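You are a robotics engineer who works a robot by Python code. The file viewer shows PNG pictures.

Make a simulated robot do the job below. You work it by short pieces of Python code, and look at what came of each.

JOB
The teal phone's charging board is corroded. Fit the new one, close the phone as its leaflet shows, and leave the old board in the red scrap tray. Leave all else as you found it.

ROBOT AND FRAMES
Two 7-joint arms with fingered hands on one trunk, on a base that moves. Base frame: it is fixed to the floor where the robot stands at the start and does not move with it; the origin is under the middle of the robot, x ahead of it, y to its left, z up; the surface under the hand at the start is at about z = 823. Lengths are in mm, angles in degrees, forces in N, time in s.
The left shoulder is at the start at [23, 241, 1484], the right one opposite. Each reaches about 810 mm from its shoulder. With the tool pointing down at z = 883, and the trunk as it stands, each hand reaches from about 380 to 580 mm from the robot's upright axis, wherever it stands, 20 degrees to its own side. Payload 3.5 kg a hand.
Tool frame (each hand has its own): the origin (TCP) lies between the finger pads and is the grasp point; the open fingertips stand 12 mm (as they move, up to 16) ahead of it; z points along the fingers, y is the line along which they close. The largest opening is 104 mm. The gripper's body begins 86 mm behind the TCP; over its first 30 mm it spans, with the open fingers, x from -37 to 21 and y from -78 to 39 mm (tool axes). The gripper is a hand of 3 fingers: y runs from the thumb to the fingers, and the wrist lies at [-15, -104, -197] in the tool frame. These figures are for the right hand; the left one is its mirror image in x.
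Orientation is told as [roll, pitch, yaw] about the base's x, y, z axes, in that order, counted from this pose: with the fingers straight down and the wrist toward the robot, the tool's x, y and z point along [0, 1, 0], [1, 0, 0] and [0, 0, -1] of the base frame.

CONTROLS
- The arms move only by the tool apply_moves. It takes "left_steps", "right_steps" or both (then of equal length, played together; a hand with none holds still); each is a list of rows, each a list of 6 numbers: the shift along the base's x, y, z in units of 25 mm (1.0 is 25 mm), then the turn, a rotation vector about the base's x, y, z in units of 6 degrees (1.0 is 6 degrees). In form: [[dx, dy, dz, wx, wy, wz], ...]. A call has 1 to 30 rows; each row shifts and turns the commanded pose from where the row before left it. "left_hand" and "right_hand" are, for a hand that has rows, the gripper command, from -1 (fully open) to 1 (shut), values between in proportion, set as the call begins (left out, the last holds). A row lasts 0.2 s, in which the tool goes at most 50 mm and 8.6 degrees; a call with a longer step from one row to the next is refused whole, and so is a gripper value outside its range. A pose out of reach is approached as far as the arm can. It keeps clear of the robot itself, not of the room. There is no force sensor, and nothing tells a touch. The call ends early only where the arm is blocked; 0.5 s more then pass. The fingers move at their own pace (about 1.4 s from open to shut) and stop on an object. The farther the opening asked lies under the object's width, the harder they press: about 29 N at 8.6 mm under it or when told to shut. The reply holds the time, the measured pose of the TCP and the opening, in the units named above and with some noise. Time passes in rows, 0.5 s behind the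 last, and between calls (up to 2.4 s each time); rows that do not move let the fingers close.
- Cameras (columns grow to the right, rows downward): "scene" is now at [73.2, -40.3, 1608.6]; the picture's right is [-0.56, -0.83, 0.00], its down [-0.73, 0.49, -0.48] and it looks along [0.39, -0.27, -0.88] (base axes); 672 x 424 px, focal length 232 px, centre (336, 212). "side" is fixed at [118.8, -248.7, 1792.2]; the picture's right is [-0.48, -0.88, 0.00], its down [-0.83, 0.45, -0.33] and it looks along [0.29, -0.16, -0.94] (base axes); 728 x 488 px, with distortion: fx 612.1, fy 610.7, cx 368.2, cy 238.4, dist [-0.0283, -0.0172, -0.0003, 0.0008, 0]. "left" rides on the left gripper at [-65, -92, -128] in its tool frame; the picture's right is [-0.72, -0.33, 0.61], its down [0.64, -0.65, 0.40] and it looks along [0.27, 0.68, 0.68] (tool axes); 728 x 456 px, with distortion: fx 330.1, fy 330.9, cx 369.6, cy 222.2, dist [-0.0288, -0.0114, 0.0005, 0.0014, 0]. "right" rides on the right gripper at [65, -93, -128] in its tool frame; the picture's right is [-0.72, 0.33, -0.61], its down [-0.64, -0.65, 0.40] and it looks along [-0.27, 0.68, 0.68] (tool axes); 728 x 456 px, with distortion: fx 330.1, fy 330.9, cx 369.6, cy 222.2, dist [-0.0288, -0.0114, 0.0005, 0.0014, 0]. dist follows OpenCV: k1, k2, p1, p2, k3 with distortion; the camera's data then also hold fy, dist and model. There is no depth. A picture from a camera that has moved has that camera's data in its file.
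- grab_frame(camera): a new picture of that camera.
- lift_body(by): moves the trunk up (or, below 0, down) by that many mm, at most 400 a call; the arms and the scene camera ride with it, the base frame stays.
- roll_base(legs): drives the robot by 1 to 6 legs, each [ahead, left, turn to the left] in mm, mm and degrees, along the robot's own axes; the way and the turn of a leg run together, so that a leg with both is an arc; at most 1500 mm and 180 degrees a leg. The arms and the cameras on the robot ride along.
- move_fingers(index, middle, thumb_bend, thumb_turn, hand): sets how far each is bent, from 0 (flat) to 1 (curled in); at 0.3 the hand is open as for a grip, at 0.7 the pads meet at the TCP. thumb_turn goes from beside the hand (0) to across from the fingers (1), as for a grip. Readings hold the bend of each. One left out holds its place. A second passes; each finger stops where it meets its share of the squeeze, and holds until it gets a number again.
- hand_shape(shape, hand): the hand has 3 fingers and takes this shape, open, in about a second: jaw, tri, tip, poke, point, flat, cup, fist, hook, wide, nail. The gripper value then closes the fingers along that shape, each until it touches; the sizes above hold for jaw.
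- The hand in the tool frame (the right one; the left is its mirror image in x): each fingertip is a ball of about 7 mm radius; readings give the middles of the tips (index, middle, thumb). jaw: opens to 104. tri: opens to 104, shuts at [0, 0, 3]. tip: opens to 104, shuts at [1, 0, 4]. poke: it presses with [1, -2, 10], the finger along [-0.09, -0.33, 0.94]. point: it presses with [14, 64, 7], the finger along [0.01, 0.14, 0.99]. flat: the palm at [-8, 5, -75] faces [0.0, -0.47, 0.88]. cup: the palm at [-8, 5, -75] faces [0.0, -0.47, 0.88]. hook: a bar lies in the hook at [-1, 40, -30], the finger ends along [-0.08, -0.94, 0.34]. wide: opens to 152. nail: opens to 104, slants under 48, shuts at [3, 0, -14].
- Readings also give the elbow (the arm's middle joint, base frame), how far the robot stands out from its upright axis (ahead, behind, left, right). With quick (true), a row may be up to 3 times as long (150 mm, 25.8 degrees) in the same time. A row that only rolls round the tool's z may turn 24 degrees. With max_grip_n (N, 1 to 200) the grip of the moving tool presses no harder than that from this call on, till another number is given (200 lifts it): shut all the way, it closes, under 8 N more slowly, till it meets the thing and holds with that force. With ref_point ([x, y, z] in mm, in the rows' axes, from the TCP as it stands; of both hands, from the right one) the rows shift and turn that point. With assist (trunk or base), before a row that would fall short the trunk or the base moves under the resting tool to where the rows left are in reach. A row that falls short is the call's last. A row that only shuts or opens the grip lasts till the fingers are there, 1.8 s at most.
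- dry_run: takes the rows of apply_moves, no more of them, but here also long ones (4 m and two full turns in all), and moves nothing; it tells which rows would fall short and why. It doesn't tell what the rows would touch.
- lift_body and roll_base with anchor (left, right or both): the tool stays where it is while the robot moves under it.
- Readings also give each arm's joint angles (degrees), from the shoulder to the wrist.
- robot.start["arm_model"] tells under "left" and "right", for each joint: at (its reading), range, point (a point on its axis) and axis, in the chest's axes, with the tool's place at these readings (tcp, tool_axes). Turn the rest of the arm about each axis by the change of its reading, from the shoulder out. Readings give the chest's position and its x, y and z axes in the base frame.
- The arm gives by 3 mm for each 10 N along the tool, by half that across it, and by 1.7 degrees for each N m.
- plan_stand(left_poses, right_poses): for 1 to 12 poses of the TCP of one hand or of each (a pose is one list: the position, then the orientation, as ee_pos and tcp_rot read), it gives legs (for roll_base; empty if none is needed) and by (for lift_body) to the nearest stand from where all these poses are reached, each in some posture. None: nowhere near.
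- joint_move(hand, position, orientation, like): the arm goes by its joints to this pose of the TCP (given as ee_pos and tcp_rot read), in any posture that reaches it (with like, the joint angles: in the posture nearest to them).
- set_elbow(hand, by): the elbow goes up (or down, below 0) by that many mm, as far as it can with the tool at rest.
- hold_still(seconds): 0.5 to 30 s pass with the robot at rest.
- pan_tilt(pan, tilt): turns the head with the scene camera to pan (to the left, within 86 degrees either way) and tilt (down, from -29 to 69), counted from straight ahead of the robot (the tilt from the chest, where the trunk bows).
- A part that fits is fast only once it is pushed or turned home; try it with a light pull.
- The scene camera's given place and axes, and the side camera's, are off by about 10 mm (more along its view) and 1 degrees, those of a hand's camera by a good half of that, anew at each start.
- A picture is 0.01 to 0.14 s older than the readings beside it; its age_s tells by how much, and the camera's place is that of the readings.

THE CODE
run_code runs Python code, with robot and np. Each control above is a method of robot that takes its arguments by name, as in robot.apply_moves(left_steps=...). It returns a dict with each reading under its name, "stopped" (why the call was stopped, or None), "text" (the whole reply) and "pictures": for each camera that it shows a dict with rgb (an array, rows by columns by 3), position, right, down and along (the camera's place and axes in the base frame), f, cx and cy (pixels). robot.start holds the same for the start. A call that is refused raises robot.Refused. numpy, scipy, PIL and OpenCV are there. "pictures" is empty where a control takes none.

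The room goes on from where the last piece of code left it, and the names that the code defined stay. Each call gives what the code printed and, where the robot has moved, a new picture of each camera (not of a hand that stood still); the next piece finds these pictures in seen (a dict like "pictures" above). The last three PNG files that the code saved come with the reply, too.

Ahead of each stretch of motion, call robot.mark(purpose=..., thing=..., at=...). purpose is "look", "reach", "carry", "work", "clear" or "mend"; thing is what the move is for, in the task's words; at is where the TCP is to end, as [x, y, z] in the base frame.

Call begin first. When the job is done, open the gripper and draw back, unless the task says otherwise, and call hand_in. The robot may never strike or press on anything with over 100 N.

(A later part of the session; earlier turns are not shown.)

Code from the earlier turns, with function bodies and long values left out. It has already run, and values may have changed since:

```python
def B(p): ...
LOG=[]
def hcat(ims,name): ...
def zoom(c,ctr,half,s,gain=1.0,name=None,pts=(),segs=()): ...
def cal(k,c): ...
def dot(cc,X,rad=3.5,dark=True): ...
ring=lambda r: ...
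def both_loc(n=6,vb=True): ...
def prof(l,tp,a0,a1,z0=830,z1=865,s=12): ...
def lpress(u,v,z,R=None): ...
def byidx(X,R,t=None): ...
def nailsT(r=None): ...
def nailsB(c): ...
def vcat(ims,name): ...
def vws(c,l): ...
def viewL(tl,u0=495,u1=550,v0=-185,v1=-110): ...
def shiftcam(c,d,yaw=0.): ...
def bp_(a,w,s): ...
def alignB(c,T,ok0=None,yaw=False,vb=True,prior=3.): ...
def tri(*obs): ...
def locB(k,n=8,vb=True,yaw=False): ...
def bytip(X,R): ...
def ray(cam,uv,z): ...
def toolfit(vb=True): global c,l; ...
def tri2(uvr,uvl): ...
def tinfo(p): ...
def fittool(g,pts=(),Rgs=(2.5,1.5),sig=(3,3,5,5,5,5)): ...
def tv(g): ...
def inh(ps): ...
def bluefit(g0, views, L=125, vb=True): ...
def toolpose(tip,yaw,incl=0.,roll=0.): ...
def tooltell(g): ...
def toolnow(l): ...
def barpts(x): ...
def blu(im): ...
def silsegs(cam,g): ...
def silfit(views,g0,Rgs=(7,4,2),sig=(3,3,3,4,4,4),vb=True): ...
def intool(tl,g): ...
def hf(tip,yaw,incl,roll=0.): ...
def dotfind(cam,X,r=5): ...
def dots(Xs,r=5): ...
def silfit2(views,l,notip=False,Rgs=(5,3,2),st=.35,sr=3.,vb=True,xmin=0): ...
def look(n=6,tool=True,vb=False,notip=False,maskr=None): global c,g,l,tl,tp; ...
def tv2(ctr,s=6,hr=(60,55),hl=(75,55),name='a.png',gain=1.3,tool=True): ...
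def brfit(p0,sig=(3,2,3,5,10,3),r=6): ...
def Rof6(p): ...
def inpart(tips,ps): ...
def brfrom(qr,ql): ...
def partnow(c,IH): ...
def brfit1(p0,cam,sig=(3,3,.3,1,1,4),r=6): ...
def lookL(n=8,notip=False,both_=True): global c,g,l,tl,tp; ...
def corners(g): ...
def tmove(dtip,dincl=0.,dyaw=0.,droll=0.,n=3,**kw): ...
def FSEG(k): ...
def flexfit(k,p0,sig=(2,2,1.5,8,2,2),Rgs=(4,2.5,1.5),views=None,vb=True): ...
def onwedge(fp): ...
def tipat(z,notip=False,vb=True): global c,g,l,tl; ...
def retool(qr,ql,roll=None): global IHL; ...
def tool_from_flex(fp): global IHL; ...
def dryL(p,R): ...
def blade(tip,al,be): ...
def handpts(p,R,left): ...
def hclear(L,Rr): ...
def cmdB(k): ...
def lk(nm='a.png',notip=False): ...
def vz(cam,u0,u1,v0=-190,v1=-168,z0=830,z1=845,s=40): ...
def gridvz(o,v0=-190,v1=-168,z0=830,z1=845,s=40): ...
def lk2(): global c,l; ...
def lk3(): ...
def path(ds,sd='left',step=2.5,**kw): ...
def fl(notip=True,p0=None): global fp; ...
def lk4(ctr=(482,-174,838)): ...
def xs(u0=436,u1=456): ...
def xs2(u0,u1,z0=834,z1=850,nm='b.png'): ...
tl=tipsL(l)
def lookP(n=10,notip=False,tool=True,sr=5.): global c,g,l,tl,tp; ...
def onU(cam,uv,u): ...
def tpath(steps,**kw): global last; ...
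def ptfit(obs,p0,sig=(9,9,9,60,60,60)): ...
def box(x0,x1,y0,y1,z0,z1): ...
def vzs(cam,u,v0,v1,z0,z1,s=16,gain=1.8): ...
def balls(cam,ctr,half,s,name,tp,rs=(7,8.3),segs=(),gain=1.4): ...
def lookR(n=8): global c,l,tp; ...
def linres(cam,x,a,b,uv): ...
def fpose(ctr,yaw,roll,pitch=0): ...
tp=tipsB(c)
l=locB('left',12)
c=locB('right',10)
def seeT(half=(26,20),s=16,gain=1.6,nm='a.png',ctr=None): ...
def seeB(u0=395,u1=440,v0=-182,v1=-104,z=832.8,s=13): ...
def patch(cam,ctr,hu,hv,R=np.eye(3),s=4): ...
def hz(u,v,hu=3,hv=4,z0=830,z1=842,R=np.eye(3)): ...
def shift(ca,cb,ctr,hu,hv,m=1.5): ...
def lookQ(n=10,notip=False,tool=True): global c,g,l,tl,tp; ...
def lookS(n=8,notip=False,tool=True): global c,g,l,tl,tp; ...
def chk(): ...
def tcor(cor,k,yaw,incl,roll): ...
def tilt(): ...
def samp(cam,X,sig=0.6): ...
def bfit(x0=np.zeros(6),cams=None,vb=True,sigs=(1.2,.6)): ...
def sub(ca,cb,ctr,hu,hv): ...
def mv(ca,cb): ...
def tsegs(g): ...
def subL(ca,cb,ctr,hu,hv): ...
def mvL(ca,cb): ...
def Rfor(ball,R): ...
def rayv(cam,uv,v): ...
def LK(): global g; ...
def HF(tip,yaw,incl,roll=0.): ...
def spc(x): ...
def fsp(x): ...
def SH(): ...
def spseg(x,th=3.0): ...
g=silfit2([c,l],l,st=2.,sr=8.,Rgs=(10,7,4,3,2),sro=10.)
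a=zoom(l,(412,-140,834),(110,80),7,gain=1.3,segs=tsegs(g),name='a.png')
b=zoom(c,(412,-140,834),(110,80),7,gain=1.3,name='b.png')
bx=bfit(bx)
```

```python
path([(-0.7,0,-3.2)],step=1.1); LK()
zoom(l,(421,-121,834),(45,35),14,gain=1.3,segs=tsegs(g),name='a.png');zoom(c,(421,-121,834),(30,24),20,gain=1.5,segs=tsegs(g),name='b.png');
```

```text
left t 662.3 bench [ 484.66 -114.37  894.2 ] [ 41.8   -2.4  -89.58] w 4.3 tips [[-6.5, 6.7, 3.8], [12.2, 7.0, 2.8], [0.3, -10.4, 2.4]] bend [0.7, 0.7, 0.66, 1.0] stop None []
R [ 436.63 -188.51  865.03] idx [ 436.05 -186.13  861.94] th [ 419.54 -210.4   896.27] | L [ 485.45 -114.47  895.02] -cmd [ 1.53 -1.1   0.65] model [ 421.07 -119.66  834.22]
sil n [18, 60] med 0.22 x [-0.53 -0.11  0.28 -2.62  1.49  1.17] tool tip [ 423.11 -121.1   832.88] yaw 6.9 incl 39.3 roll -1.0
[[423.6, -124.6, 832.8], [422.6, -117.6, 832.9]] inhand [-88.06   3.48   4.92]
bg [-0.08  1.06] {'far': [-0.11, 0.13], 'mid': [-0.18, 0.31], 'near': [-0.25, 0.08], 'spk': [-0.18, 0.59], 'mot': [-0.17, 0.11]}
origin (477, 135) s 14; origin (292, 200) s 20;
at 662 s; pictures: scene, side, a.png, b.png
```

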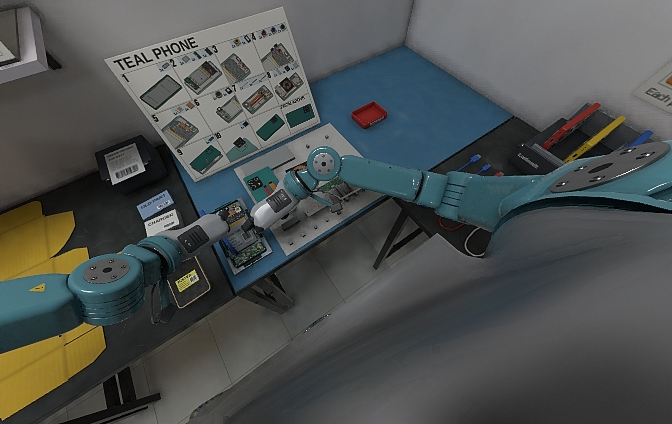

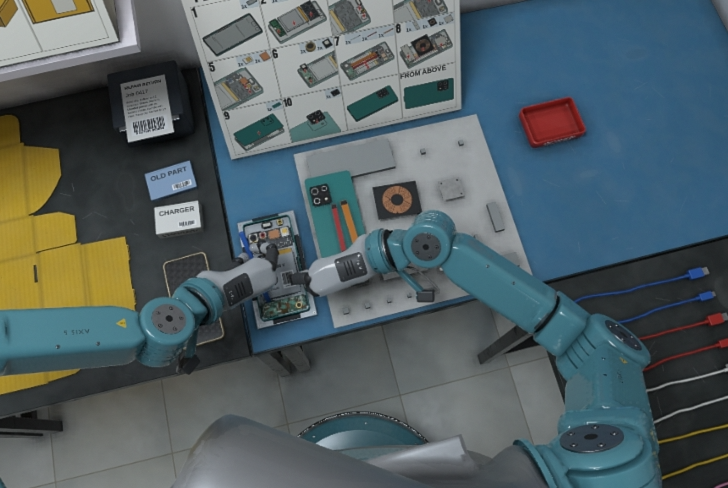

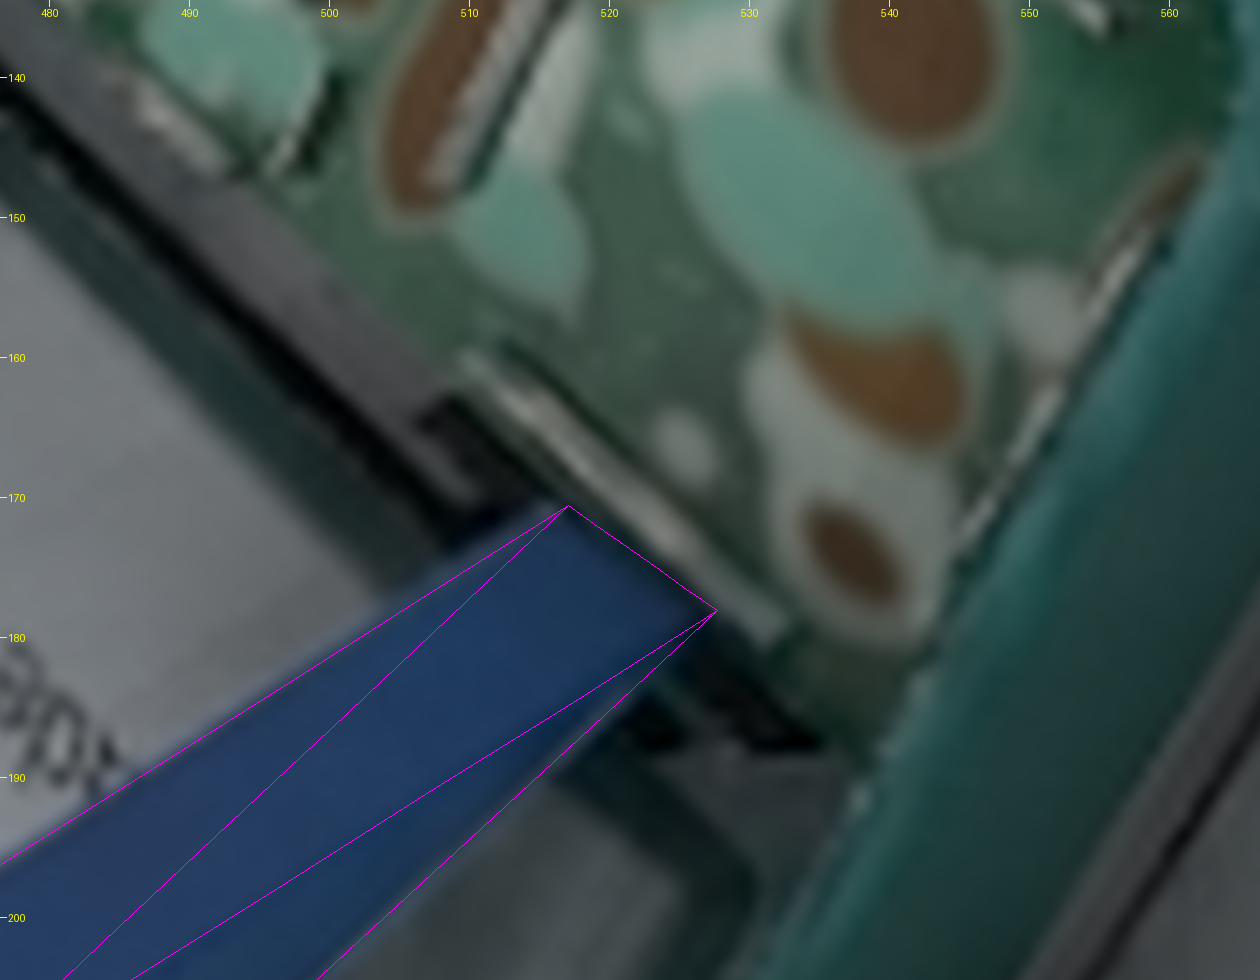

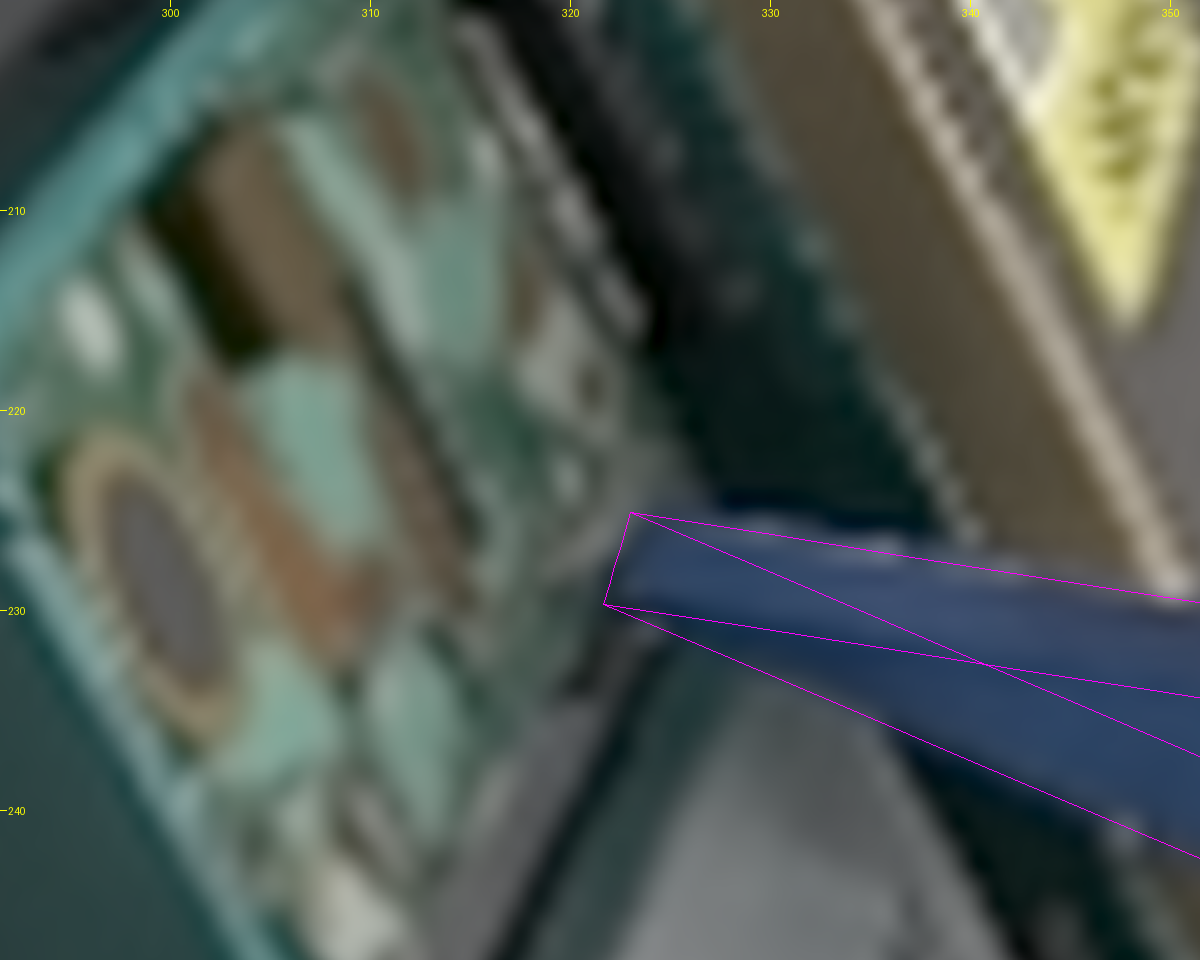

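```python
cRef=c; lP=l; bx=bfit(bx)
path([(-0.8,0,-0.6),(-1.6,0,-0.1)],step=1.0); LK(); bx=bfit(bx); SH()
zoom(l,(421,-121,834),(45,35),14,gain=1.3,segs=tsegs(g),name='a.png');
```

```text
board d [0.21 0.04 0.03] yaw,roll,pitch [-0.8 -0.7 -1.4] rms 0.46
corners NL,FL,FR,NR [[400.1, -108.1, 832.0], [424.1, -108.4, 832.6], [423.2, -178.4, 833.5], [399.2, -178.1, 832.9]] far edge mid [[ 423.7 -137.4  833. ]]
left t 663.3 bench [ 483.44 -115.62  893.6 ] [ 41.8   -2.3  -89.48] w 4.3 tips [[-6.5, 6.7, 3.8], [12.2, 7.0, 2.8], [0.3, -10.4, 2.4]] bend [0.7, 0.7, 0.66, 1.0] stop None []
R [ 436.75 -188.45  864.94] idx [ 436.16 -186.07  861.85] th [ 419.66 -210.33  896.19] | L [ 483.44 -114.94  894.55] -cmd [ 1.92 -1.57  0.87] model [ 419.2  -120.22  833.61]
sil n [22, 61] med 0.22 x [-1.93 -0.34  0.62 -2.51  1.91  0.93] tool tip [ 422.53 -120.89  832.88] yaw 6.7 incl 39.9 roll -1.0
[[423.0, -124.4, 832.8], [422.1, -117.4, 832.9]] inhand [-86.68   2.75   5.31]
bg [-0.11  0.1 ] {'far': [-0.01, 0.2], 'mid': [0.07, 0.15], 'near': [0.12, 0.02], 'spk': [-0.11, 0.16], 'mot': [0.08, 0.17]}
board d [0.2  0.04 0.04] yaw,roll,pitch [-0.8 -0.7 -1.3] rms 0.46
corners NL,FL,FR,NR [[400.1, -108.1, 832.0], [424.1, -108.4, 832.6], [423.2, -178.4, 833.5], [399.2, -178.1, 832.9]] far edge mid [[ 423.7 -137.4  832.9]]
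[('spk', [-0.2, 0.0]), ('board', [0.0, 0.0]), ('motor', [0.1, 0.0]), ('shell', [0.0, 0.0]), ('batt', [-0.2, -0.1])]
origin (475, 140) s 14;
at 663 s; pictures: scene, side, a.png
```

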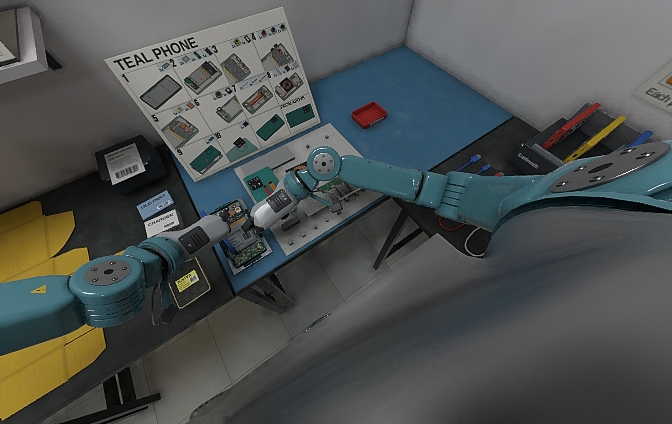

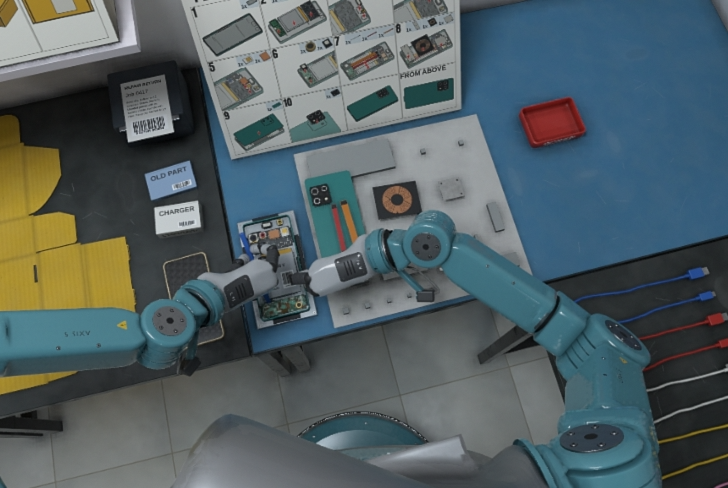

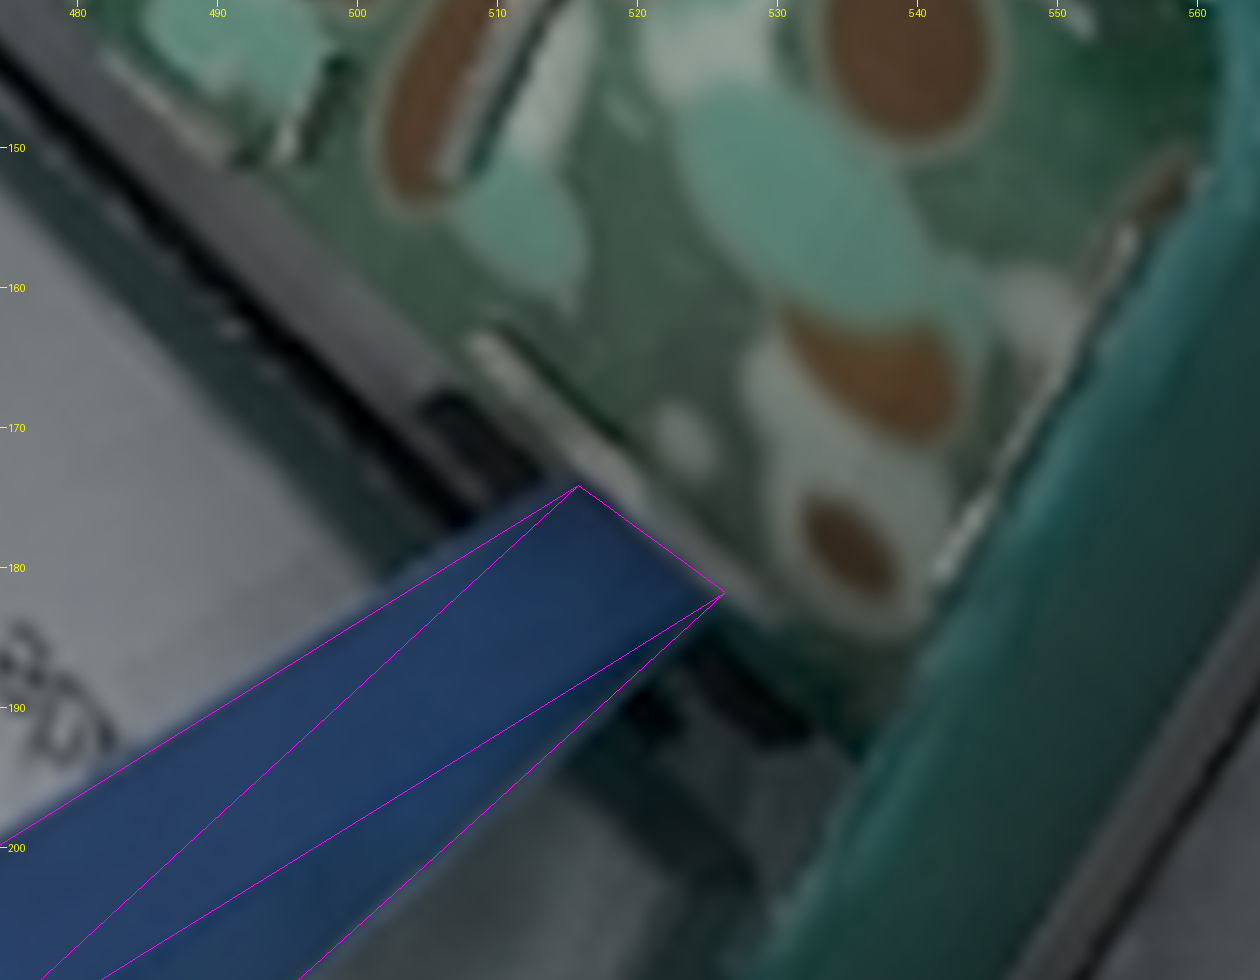

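```python
path([(-2.3,0,3.9)],step=1.0); LK(); bx=bfit(bx); SH()
zoom(l,(421,-121,834),(45,35),14,gain=1.3,segs=tsegs(g),name='a.png');
```

```text
left t 664.8 bench [ 481.56 -114.36  896.6 ] [ 41.8   -2.4  -89.58] w 4.3 tips [[-5.0, 6.5, 3.9], [10.4, 7.3, 4.4], [0.3, -10.4, 2.4]] bend [0.7, 0.7, 0.66, 1.0] stop None []
R [ 436.65 -188.33  865.02] idx [ 436.06 -185.96  861.93] th [ 419.56 -210.22  896.27] | L [ 481.43 -114.8   897.69] -cmd [ 2.21 -1.42  0.11] model [ 417.04 -119.95  836.89]
sil n [19, 60] med 0.19 x [-1.32 -0.26  0.92 -0.74  4.14  1.08] tool tip [ 422.24 -120.95  833.34] yaw 6.9 incl 42.0 roll 0.5
[[422.6, -124.5, 833.4], [421.8, -117.4, 833.3]] inhand [-87.16   2.97   8.66]
bg [ 0.   -0.21] {'far': [-0.06, 0.12], 'mid': [0.06, 0.23], 'near': [0.03, 0.06], 'spk': [-0.03, 0.01], 'mot': [0.02, 0.2]}
board d [0.18 0.02 0.05] yaw,roll,pitch [-0.7 -0.8 -1.3] rms 0.47
corners NL,FL,FR,NR [[400.1, -108.1, 832.0], [424.1, -108.4, 832.6], [423.2, -178.4, 833.5], [399.2, -178.1, 832.9]] far edge mid [[ 423.7 -137.4  832.9]]
[('spk', [-0.1, -0.1]), ('board', [0.0, 0.0]), ('motor', [0.1, -0.1]), ('shell', [0.1, -0.1]), ('batt', [0.1, 0.1])]
origin (479, 143) s 14;
at 665 s; pictures: scene, left, side, a.png
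```

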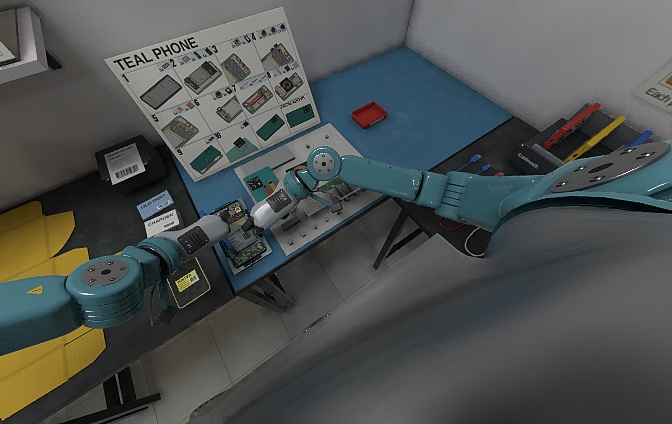

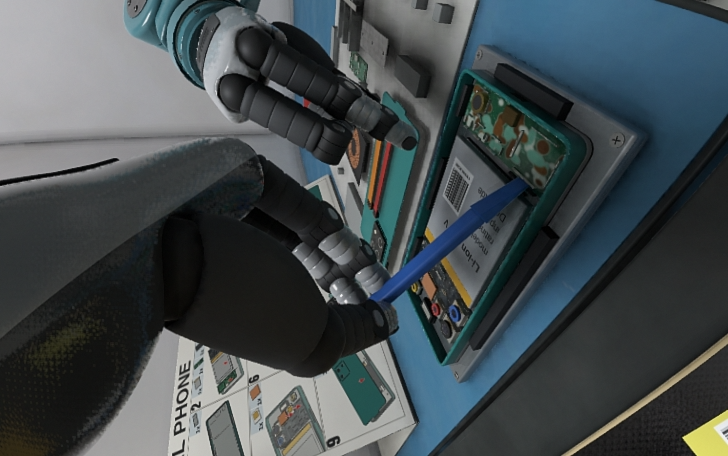

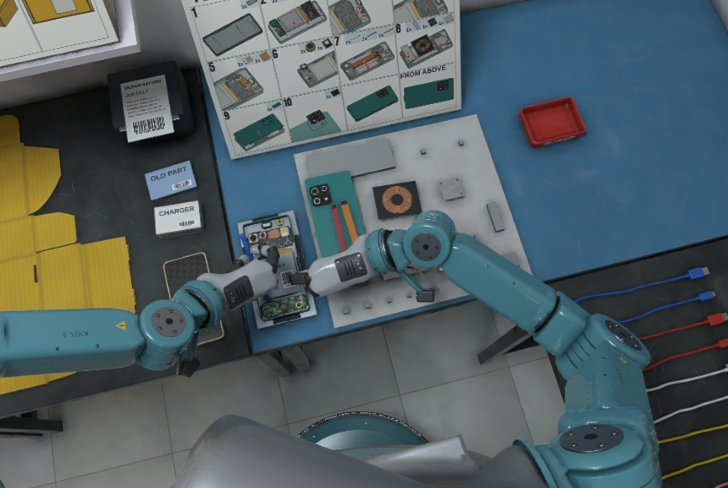

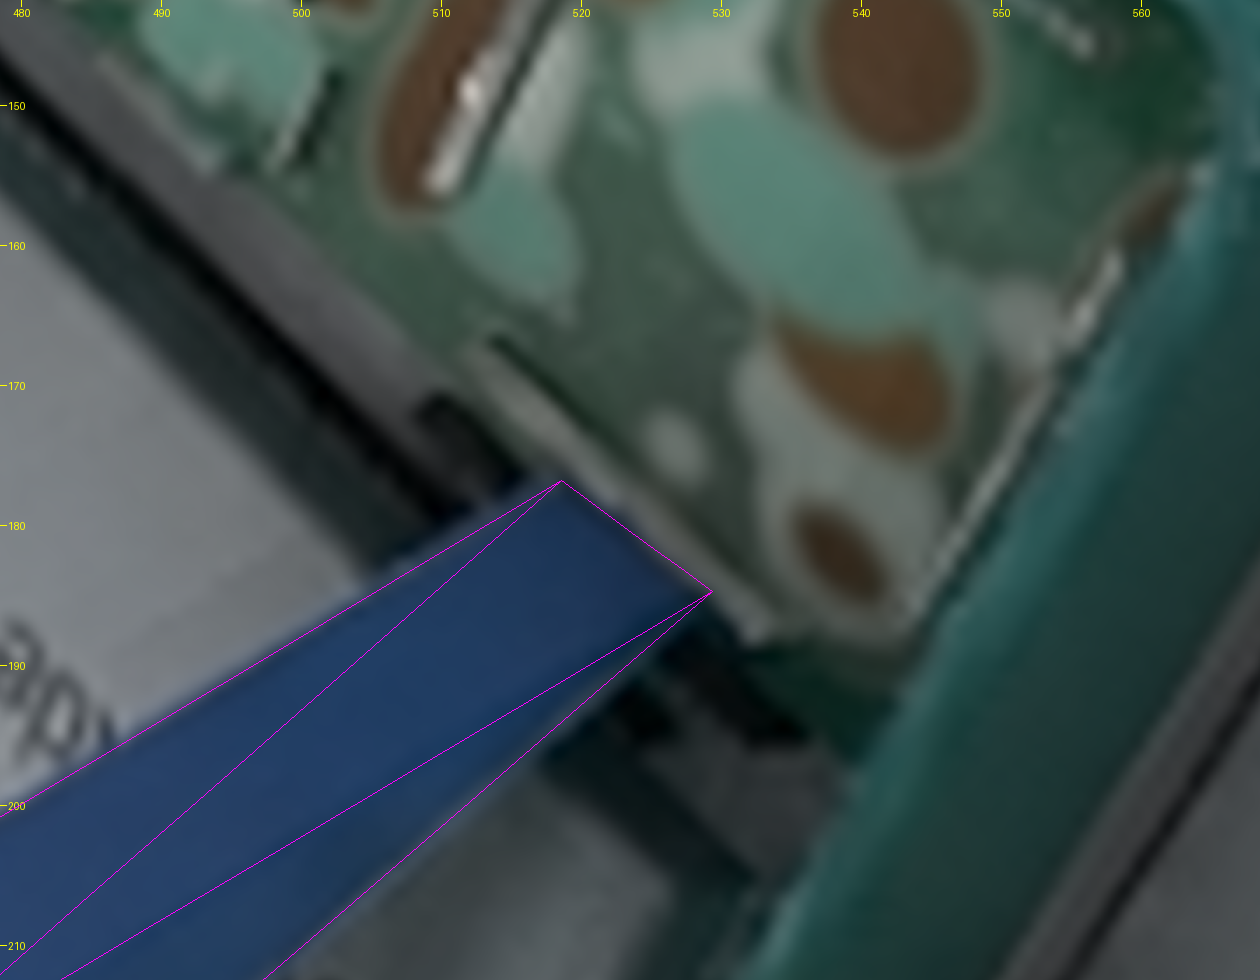

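```python
path([(0,0,1.4)],step=0.7); LK(); bx=bfit(bx); SH()
zoom(l,(421,-121,834),(45,35),14,gain=1.3,segs=tsegs(g),name='a.png'); zoom(l,tp[0],(45,35),14,gain=1.6,name='b.png');
```

```text
left t 665.4 bench [ 479.94 -114.89  899.  ] [ 41.8   -2.4  -89.58] w 4.3 tips [[-5.0, 6.5, 3.9], [10.4, 7.3, 4.4], [0.3, -10.4, 2.4]] bend [0.7, 0.7, 0.66, 1.0] stop None []
R [ 436.63 -188.51  865.1 ] idx [ 436.05 -186.13  862.02] th [ 419.53 -210.4   896.35] | L [ 480.54 -114.31  899.99] -cmd [ 1.32 -0.94  1.01] model [ 416.2  -119.47  839.14]
sil n [17, 59] med 0.21 x [-0.99 -0.84  1.26  0.4   1.25  1.14] tool tip [ 417.65 -120.42  839.2 ] yaw 6.9 incl 39.1 roll 1.4
[[418.0, -123.9, 839.3], [417.3, -116.9, 839.1]] inhand [-87.56   3.03   3.48]
bg [-0.01 -0.18] {'far': [-0.04, 0.14], 'mid': [0.05, 0.18], 'near': [0.04, 0.01], 'spk': [0.0, 0.05], 'mot': [0.03, 0.19]}
board d [0.16 0.01 0.06] yaw,roll,pitch [-0.7 -0.8 -1.3] rms 0.48
corners NL,FL,FR,NR [[400.1, -108.1, 832.0], [424.1, -108.4, 832.6], [423.2, -178.4, 833.5], [399.2, -178.1, 832.9]] far edge mid [[ 423.7 -137.4  833. ]]
[('spk', [-0.1, -0.2]), ('board', [0.0, 0.0]), ('motor', [0.0, 0.0]), ('shell', [0.1, -0.1]), ('batt', [0.0, 0.1])]
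origin (481, 144) s 14; origin (362, 103) s 14;
at 665 s; pictures: scene, side, a.png, b.png
```

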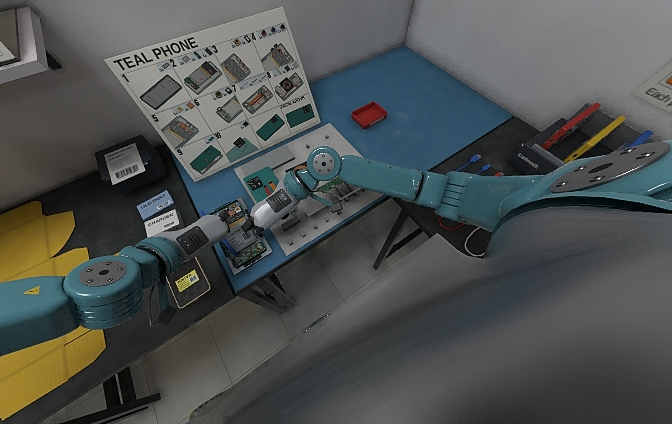

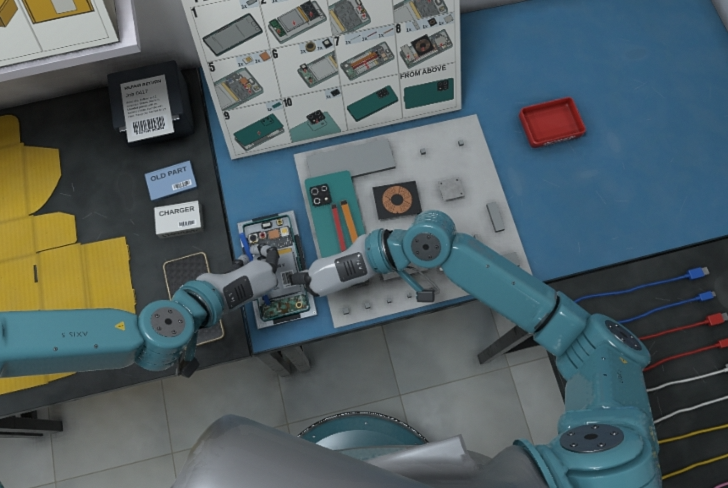

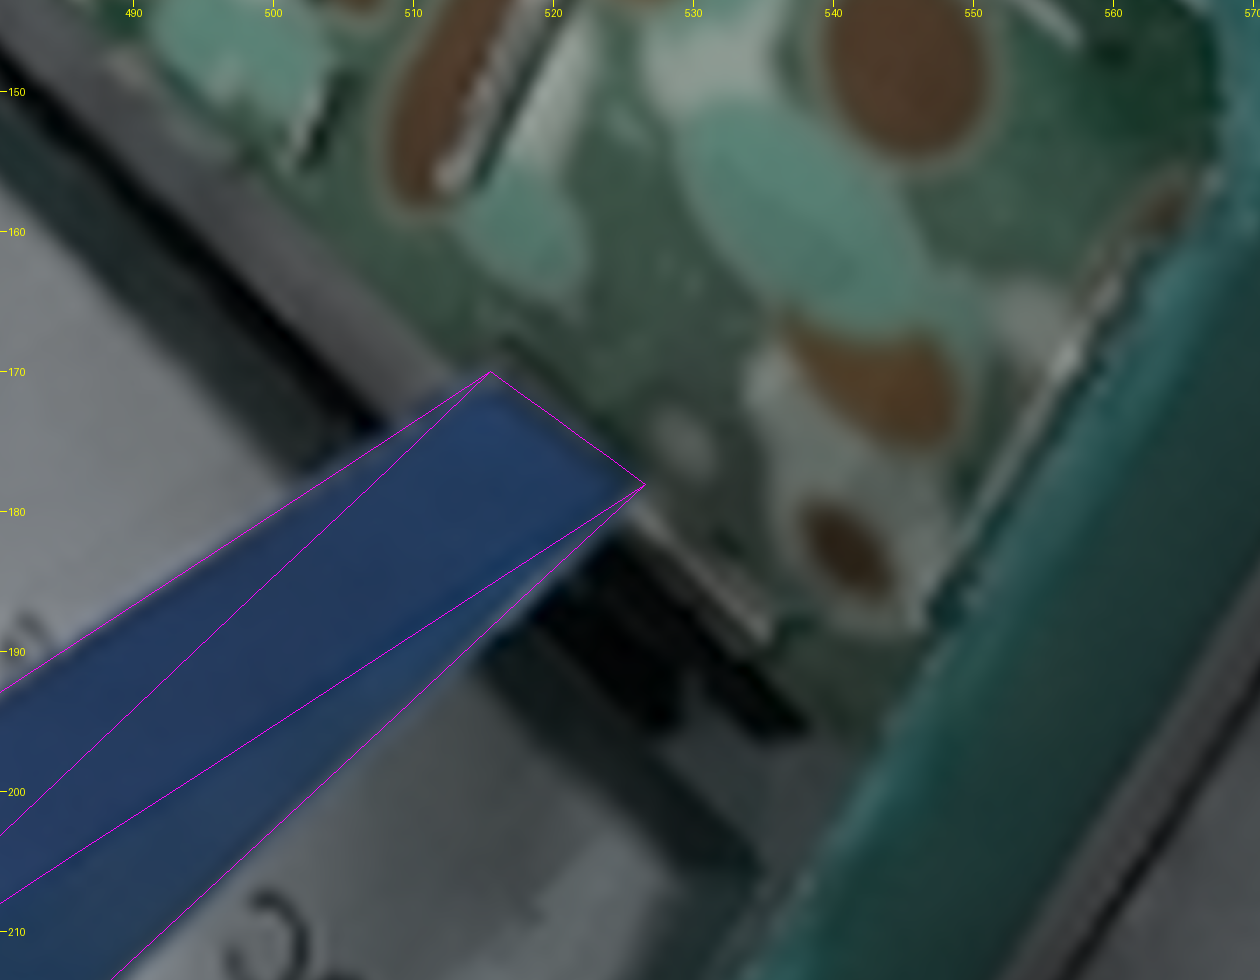

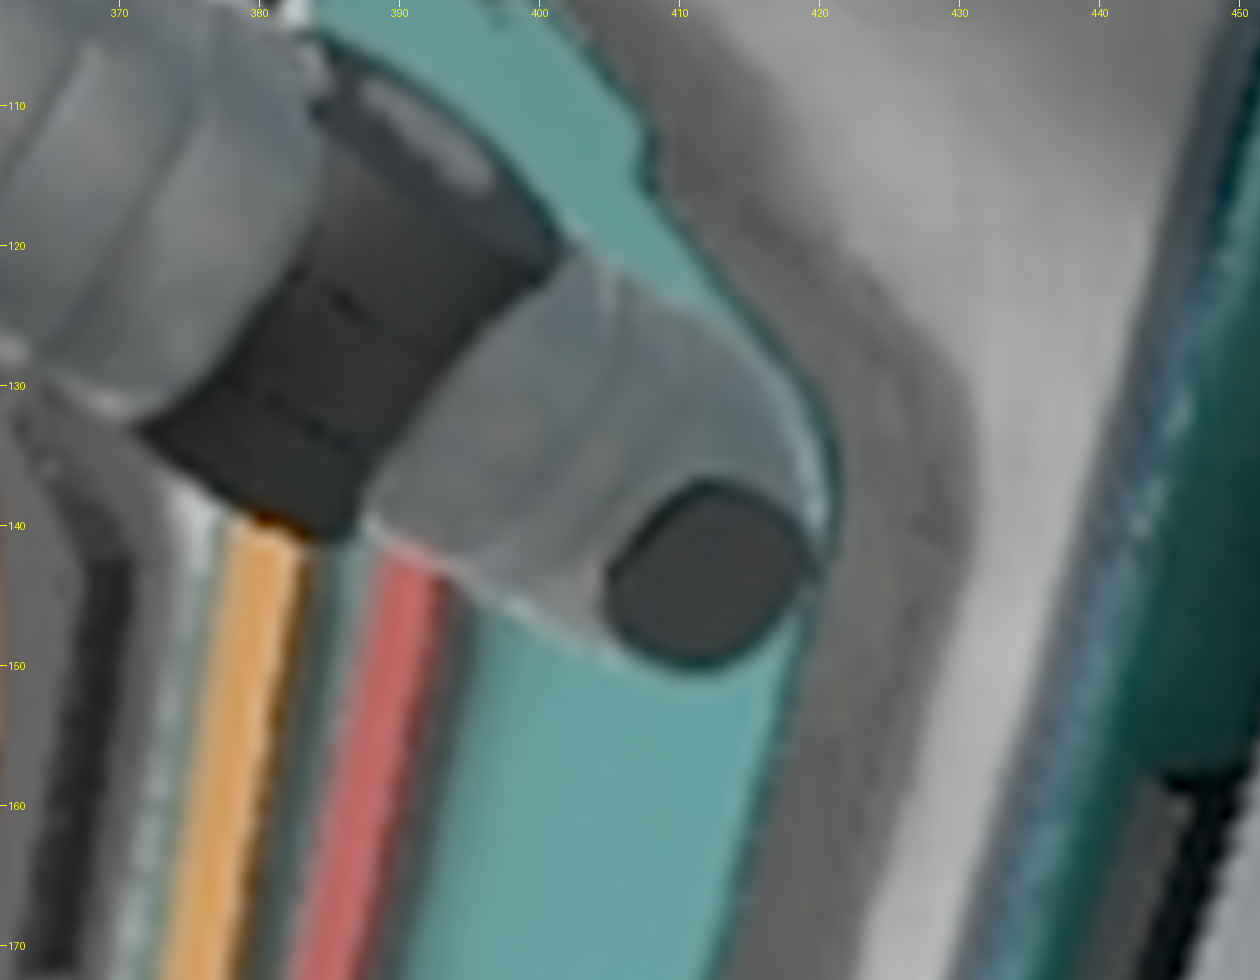

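```python
a=zoom(c,tp[0],(30,30),14,gain=1.8); b=zoom(l,tl[2],(30,30),14,gain=1.8); hcat([a,b]).save('a.png')
print(len(LOG)); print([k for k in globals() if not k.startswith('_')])
```

```text
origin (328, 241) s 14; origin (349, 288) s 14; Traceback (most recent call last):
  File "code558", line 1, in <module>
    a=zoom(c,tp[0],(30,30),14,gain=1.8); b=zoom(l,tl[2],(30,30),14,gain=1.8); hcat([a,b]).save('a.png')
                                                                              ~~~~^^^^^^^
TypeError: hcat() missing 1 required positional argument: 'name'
at 665 s; pictures: none, as the robot has not moved
```

```python
hcat([a,b],'a.png')
print(len(LOG)); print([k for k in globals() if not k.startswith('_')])
for i,r in enumerate(LOG):
    if r.get('right_shape')=='nail' or 'nail' in str(r.get('right_shape')):
        print(i,round(r['time_s']),B(r['right_ee_pos']).round(0),np.round(r['right_tcp_rot']),r['right_width'],r['right_bend'],np.round(r['right_fingertips'],0).tolist() if i%6==0 else '')
```

```text
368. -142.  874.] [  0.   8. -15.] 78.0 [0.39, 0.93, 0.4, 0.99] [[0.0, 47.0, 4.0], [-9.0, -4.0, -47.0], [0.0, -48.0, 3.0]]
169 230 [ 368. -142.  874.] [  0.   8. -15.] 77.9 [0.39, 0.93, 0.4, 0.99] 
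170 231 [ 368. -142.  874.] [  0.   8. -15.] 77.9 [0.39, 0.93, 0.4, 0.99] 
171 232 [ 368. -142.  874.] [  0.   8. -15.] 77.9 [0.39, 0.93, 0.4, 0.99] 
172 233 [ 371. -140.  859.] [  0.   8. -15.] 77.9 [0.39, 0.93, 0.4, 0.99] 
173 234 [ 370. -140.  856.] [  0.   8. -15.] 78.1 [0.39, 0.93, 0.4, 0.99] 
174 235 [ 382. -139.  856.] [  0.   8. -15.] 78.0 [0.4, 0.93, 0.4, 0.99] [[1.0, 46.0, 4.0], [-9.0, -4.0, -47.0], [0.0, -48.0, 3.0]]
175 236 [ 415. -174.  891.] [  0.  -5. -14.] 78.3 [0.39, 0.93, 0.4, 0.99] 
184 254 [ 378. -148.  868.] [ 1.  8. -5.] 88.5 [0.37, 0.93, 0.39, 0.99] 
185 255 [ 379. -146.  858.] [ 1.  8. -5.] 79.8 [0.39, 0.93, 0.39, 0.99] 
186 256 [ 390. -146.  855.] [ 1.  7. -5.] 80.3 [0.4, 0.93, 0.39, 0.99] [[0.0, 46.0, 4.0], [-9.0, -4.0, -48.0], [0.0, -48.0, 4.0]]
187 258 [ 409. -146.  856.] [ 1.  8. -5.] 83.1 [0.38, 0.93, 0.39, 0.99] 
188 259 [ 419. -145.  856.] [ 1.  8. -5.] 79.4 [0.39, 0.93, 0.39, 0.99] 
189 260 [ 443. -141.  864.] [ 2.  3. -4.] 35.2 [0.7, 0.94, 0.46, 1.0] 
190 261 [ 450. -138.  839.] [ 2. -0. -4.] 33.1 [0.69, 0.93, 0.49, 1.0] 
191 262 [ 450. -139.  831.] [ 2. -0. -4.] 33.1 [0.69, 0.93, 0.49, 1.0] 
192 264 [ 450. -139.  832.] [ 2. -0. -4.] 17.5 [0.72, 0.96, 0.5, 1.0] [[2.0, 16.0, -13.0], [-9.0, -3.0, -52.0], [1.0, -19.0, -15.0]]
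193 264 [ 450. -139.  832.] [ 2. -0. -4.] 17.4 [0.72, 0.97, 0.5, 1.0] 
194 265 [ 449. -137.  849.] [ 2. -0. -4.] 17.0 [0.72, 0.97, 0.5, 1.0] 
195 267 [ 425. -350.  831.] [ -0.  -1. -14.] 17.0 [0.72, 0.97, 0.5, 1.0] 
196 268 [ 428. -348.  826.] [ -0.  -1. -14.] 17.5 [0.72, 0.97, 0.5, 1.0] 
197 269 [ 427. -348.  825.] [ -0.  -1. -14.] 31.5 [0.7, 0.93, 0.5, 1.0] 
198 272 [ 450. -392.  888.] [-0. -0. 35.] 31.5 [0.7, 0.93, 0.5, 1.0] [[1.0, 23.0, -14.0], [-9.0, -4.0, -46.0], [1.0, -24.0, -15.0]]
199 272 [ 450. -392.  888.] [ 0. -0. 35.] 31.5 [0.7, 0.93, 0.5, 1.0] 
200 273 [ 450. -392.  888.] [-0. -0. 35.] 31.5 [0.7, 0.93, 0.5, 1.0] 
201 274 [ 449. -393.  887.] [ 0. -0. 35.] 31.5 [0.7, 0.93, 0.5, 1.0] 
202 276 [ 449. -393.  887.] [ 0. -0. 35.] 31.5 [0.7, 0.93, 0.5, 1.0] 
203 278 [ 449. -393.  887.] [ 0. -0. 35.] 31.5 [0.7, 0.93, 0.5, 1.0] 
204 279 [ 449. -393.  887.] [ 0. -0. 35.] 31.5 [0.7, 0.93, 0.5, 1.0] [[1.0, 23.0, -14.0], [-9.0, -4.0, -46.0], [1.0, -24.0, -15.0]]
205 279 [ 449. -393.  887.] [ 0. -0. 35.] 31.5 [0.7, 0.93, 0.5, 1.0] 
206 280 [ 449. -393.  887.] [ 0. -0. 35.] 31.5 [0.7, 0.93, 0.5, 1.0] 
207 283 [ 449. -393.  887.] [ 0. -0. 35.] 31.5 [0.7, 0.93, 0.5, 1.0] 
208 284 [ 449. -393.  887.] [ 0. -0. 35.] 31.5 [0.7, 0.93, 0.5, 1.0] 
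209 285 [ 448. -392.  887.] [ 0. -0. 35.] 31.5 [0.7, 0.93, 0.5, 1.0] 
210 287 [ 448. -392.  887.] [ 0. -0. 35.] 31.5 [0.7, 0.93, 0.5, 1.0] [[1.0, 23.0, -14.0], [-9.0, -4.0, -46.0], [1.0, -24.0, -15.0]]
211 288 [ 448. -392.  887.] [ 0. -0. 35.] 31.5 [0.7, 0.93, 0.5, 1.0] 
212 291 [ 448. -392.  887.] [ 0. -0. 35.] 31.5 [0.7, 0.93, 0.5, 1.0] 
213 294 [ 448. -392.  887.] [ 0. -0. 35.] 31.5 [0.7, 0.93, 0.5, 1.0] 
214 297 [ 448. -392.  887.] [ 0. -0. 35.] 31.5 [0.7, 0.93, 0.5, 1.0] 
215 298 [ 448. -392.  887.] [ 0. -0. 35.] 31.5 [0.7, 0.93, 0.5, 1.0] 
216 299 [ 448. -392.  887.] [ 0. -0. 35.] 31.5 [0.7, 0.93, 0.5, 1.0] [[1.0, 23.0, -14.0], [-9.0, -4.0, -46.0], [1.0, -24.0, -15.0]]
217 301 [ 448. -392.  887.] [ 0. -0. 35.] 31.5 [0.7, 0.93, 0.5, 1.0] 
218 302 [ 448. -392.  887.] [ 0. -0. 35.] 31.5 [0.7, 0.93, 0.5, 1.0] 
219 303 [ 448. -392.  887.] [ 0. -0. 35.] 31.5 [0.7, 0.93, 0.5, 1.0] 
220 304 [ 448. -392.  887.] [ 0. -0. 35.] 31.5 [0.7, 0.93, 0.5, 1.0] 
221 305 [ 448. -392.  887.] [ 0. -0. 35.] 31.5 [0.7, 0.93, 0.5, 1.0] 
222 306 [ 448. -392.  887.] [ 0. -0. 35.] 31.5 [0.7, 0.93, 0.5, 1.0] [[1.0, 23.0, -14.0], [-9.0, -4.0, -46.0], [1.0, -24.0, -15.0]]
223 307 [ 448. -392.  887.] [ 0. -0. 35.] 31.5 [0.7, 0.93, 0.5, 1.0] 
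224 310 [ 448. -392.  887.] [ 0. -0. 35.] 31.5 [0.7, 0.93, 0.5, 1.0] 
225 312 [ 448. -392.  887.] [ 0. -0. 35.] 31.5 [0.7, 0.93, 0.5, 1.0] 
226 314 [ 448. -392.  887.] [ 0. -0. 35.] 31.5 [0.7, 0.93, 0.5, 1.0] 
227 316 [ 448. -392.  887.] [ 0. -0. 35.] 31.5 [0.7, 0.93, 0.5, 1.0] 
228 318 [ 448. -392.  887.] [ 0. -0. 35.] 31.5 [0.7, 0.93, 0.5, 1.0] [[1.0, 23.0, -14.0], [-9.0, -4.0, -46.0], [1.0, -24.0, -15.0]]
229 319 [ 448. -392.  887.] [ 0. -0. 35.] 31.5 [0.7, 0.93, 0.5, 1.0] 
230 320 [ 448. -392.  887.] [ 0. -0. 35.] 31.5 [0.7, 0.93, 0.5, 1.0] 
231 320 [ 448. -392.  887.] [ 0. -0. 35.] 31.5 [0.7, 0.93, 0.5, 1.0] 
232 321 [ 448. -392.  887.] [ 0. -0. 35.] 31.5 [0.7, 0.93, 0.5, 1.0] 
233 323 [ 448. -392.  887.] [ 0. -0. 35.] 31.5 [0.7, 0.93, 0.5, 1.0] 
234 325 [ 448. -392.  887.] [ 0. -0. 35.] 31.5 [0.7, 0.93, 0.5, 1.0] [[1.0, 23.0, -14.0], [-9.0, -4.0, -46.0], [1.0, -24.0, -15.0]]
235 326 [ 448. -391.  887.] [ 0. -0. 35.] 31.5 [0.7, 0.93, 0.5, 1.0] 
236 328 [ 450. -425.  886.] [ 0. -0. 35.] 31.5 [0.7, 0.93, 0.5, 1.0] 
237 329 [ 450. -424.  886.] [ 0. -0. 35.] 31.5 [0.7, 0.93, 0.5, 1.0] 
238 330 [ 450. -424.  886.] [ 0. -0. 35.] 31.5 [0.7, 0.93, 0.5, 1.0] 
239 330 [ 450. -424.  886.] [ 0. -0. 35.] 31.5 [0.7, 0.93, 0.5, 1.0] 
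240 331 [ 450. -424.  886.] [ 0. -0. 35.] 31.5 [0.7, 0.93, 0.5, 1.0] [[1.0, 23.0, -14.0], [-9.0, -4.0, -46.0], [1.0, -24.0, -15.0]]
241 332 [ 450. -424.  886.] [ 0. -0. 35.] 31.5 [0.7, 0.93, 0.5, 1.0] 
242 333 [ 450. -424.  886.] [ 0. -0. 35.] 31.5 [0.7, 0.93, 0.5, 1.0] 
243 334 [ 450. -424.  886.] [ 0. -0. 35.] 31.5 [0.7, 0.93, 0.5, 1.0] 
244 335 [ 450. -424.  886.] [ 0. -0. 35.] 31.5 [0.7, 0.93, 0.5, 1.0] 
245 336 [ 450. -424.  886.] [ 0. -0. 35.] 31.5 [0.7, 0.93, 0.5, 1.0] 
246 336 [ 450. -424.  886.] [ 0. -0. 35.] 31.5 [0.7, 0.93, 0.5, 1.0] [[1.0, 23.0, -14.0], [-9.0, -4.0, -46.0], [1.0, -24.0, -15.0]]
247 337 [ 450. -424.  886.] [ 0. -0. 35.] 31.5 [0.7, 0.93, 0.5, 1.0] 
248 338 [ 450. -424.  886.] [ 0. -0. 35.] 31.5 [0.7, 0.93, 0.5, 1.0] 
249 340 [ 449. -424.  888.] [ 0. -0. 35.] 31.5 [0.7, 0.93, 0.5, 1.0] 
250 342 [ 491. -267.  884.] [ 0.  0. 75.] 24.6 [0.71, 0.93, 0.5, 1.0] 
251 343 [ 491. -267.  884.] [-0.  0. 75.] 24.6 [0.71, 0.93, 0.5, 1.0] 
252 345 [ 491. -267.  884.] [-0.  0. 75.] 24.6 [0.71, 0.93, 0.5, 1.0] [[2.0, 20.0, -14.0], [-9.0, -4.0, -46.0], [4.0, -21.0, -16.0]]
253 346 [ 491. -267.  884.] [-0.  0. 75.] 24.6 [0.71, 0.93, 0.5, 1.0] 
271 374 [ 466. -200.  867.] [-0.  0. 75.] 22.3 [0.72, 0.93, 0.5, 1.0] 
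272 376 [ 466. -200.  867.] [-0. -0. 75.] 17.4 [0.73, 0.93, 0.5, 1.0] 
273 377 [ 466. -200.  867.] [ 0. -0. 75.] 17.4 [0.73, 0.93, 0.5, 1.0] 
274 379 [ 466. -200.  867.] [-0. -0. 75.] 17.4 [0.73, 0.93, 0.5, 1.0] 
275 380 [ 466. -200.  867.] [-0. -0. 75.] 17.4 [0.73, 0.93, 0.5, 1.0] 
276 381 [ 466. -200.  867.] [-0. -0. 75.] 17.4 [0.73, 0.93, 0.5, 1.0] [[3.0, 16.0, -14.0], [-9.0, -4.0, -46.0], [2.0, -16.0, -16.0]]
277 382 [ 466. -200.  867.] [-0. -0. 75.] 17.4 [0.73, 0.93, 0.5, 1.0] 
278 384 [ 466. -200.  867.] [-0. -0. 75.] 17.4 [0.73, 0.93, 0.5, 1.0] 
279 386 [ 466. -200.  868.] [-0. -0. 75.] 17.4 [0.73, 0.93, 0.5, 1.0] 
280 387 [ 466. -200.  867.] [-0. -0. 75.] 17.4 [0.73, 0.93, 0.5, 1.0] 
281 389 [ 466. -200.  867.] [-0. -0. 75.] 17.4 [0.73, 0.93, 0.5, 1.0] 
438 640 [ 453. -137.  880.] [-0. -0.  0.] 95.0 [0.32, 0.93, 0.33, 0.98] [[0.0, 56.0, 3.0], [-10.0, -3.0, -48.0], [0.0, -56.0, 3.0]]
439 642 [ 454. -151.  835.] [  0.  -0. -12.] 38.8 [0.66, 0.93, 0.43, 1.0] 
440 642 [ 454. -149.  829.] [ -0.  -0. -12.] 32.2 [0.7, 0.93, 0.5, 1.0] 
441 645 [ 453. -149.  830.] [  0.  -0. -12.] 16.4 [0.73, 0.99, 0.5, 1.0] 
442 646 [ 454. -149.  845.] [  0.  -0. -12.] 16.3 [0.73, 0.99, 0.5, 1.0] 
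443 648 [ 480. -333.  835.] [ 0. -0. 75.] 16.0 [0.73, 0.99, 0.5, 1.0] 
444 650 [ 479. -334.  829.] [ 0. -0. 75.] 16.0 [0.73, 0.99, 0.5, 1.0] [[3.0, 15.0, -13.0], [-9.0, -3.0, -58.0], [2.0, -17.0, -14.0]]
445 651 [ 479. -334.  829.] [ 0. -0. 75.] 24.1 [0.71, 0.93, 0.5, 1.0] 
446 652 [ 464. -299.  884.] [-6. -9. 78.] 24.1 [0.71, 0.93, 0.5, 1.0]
at 665 s; pictures: a.png
```

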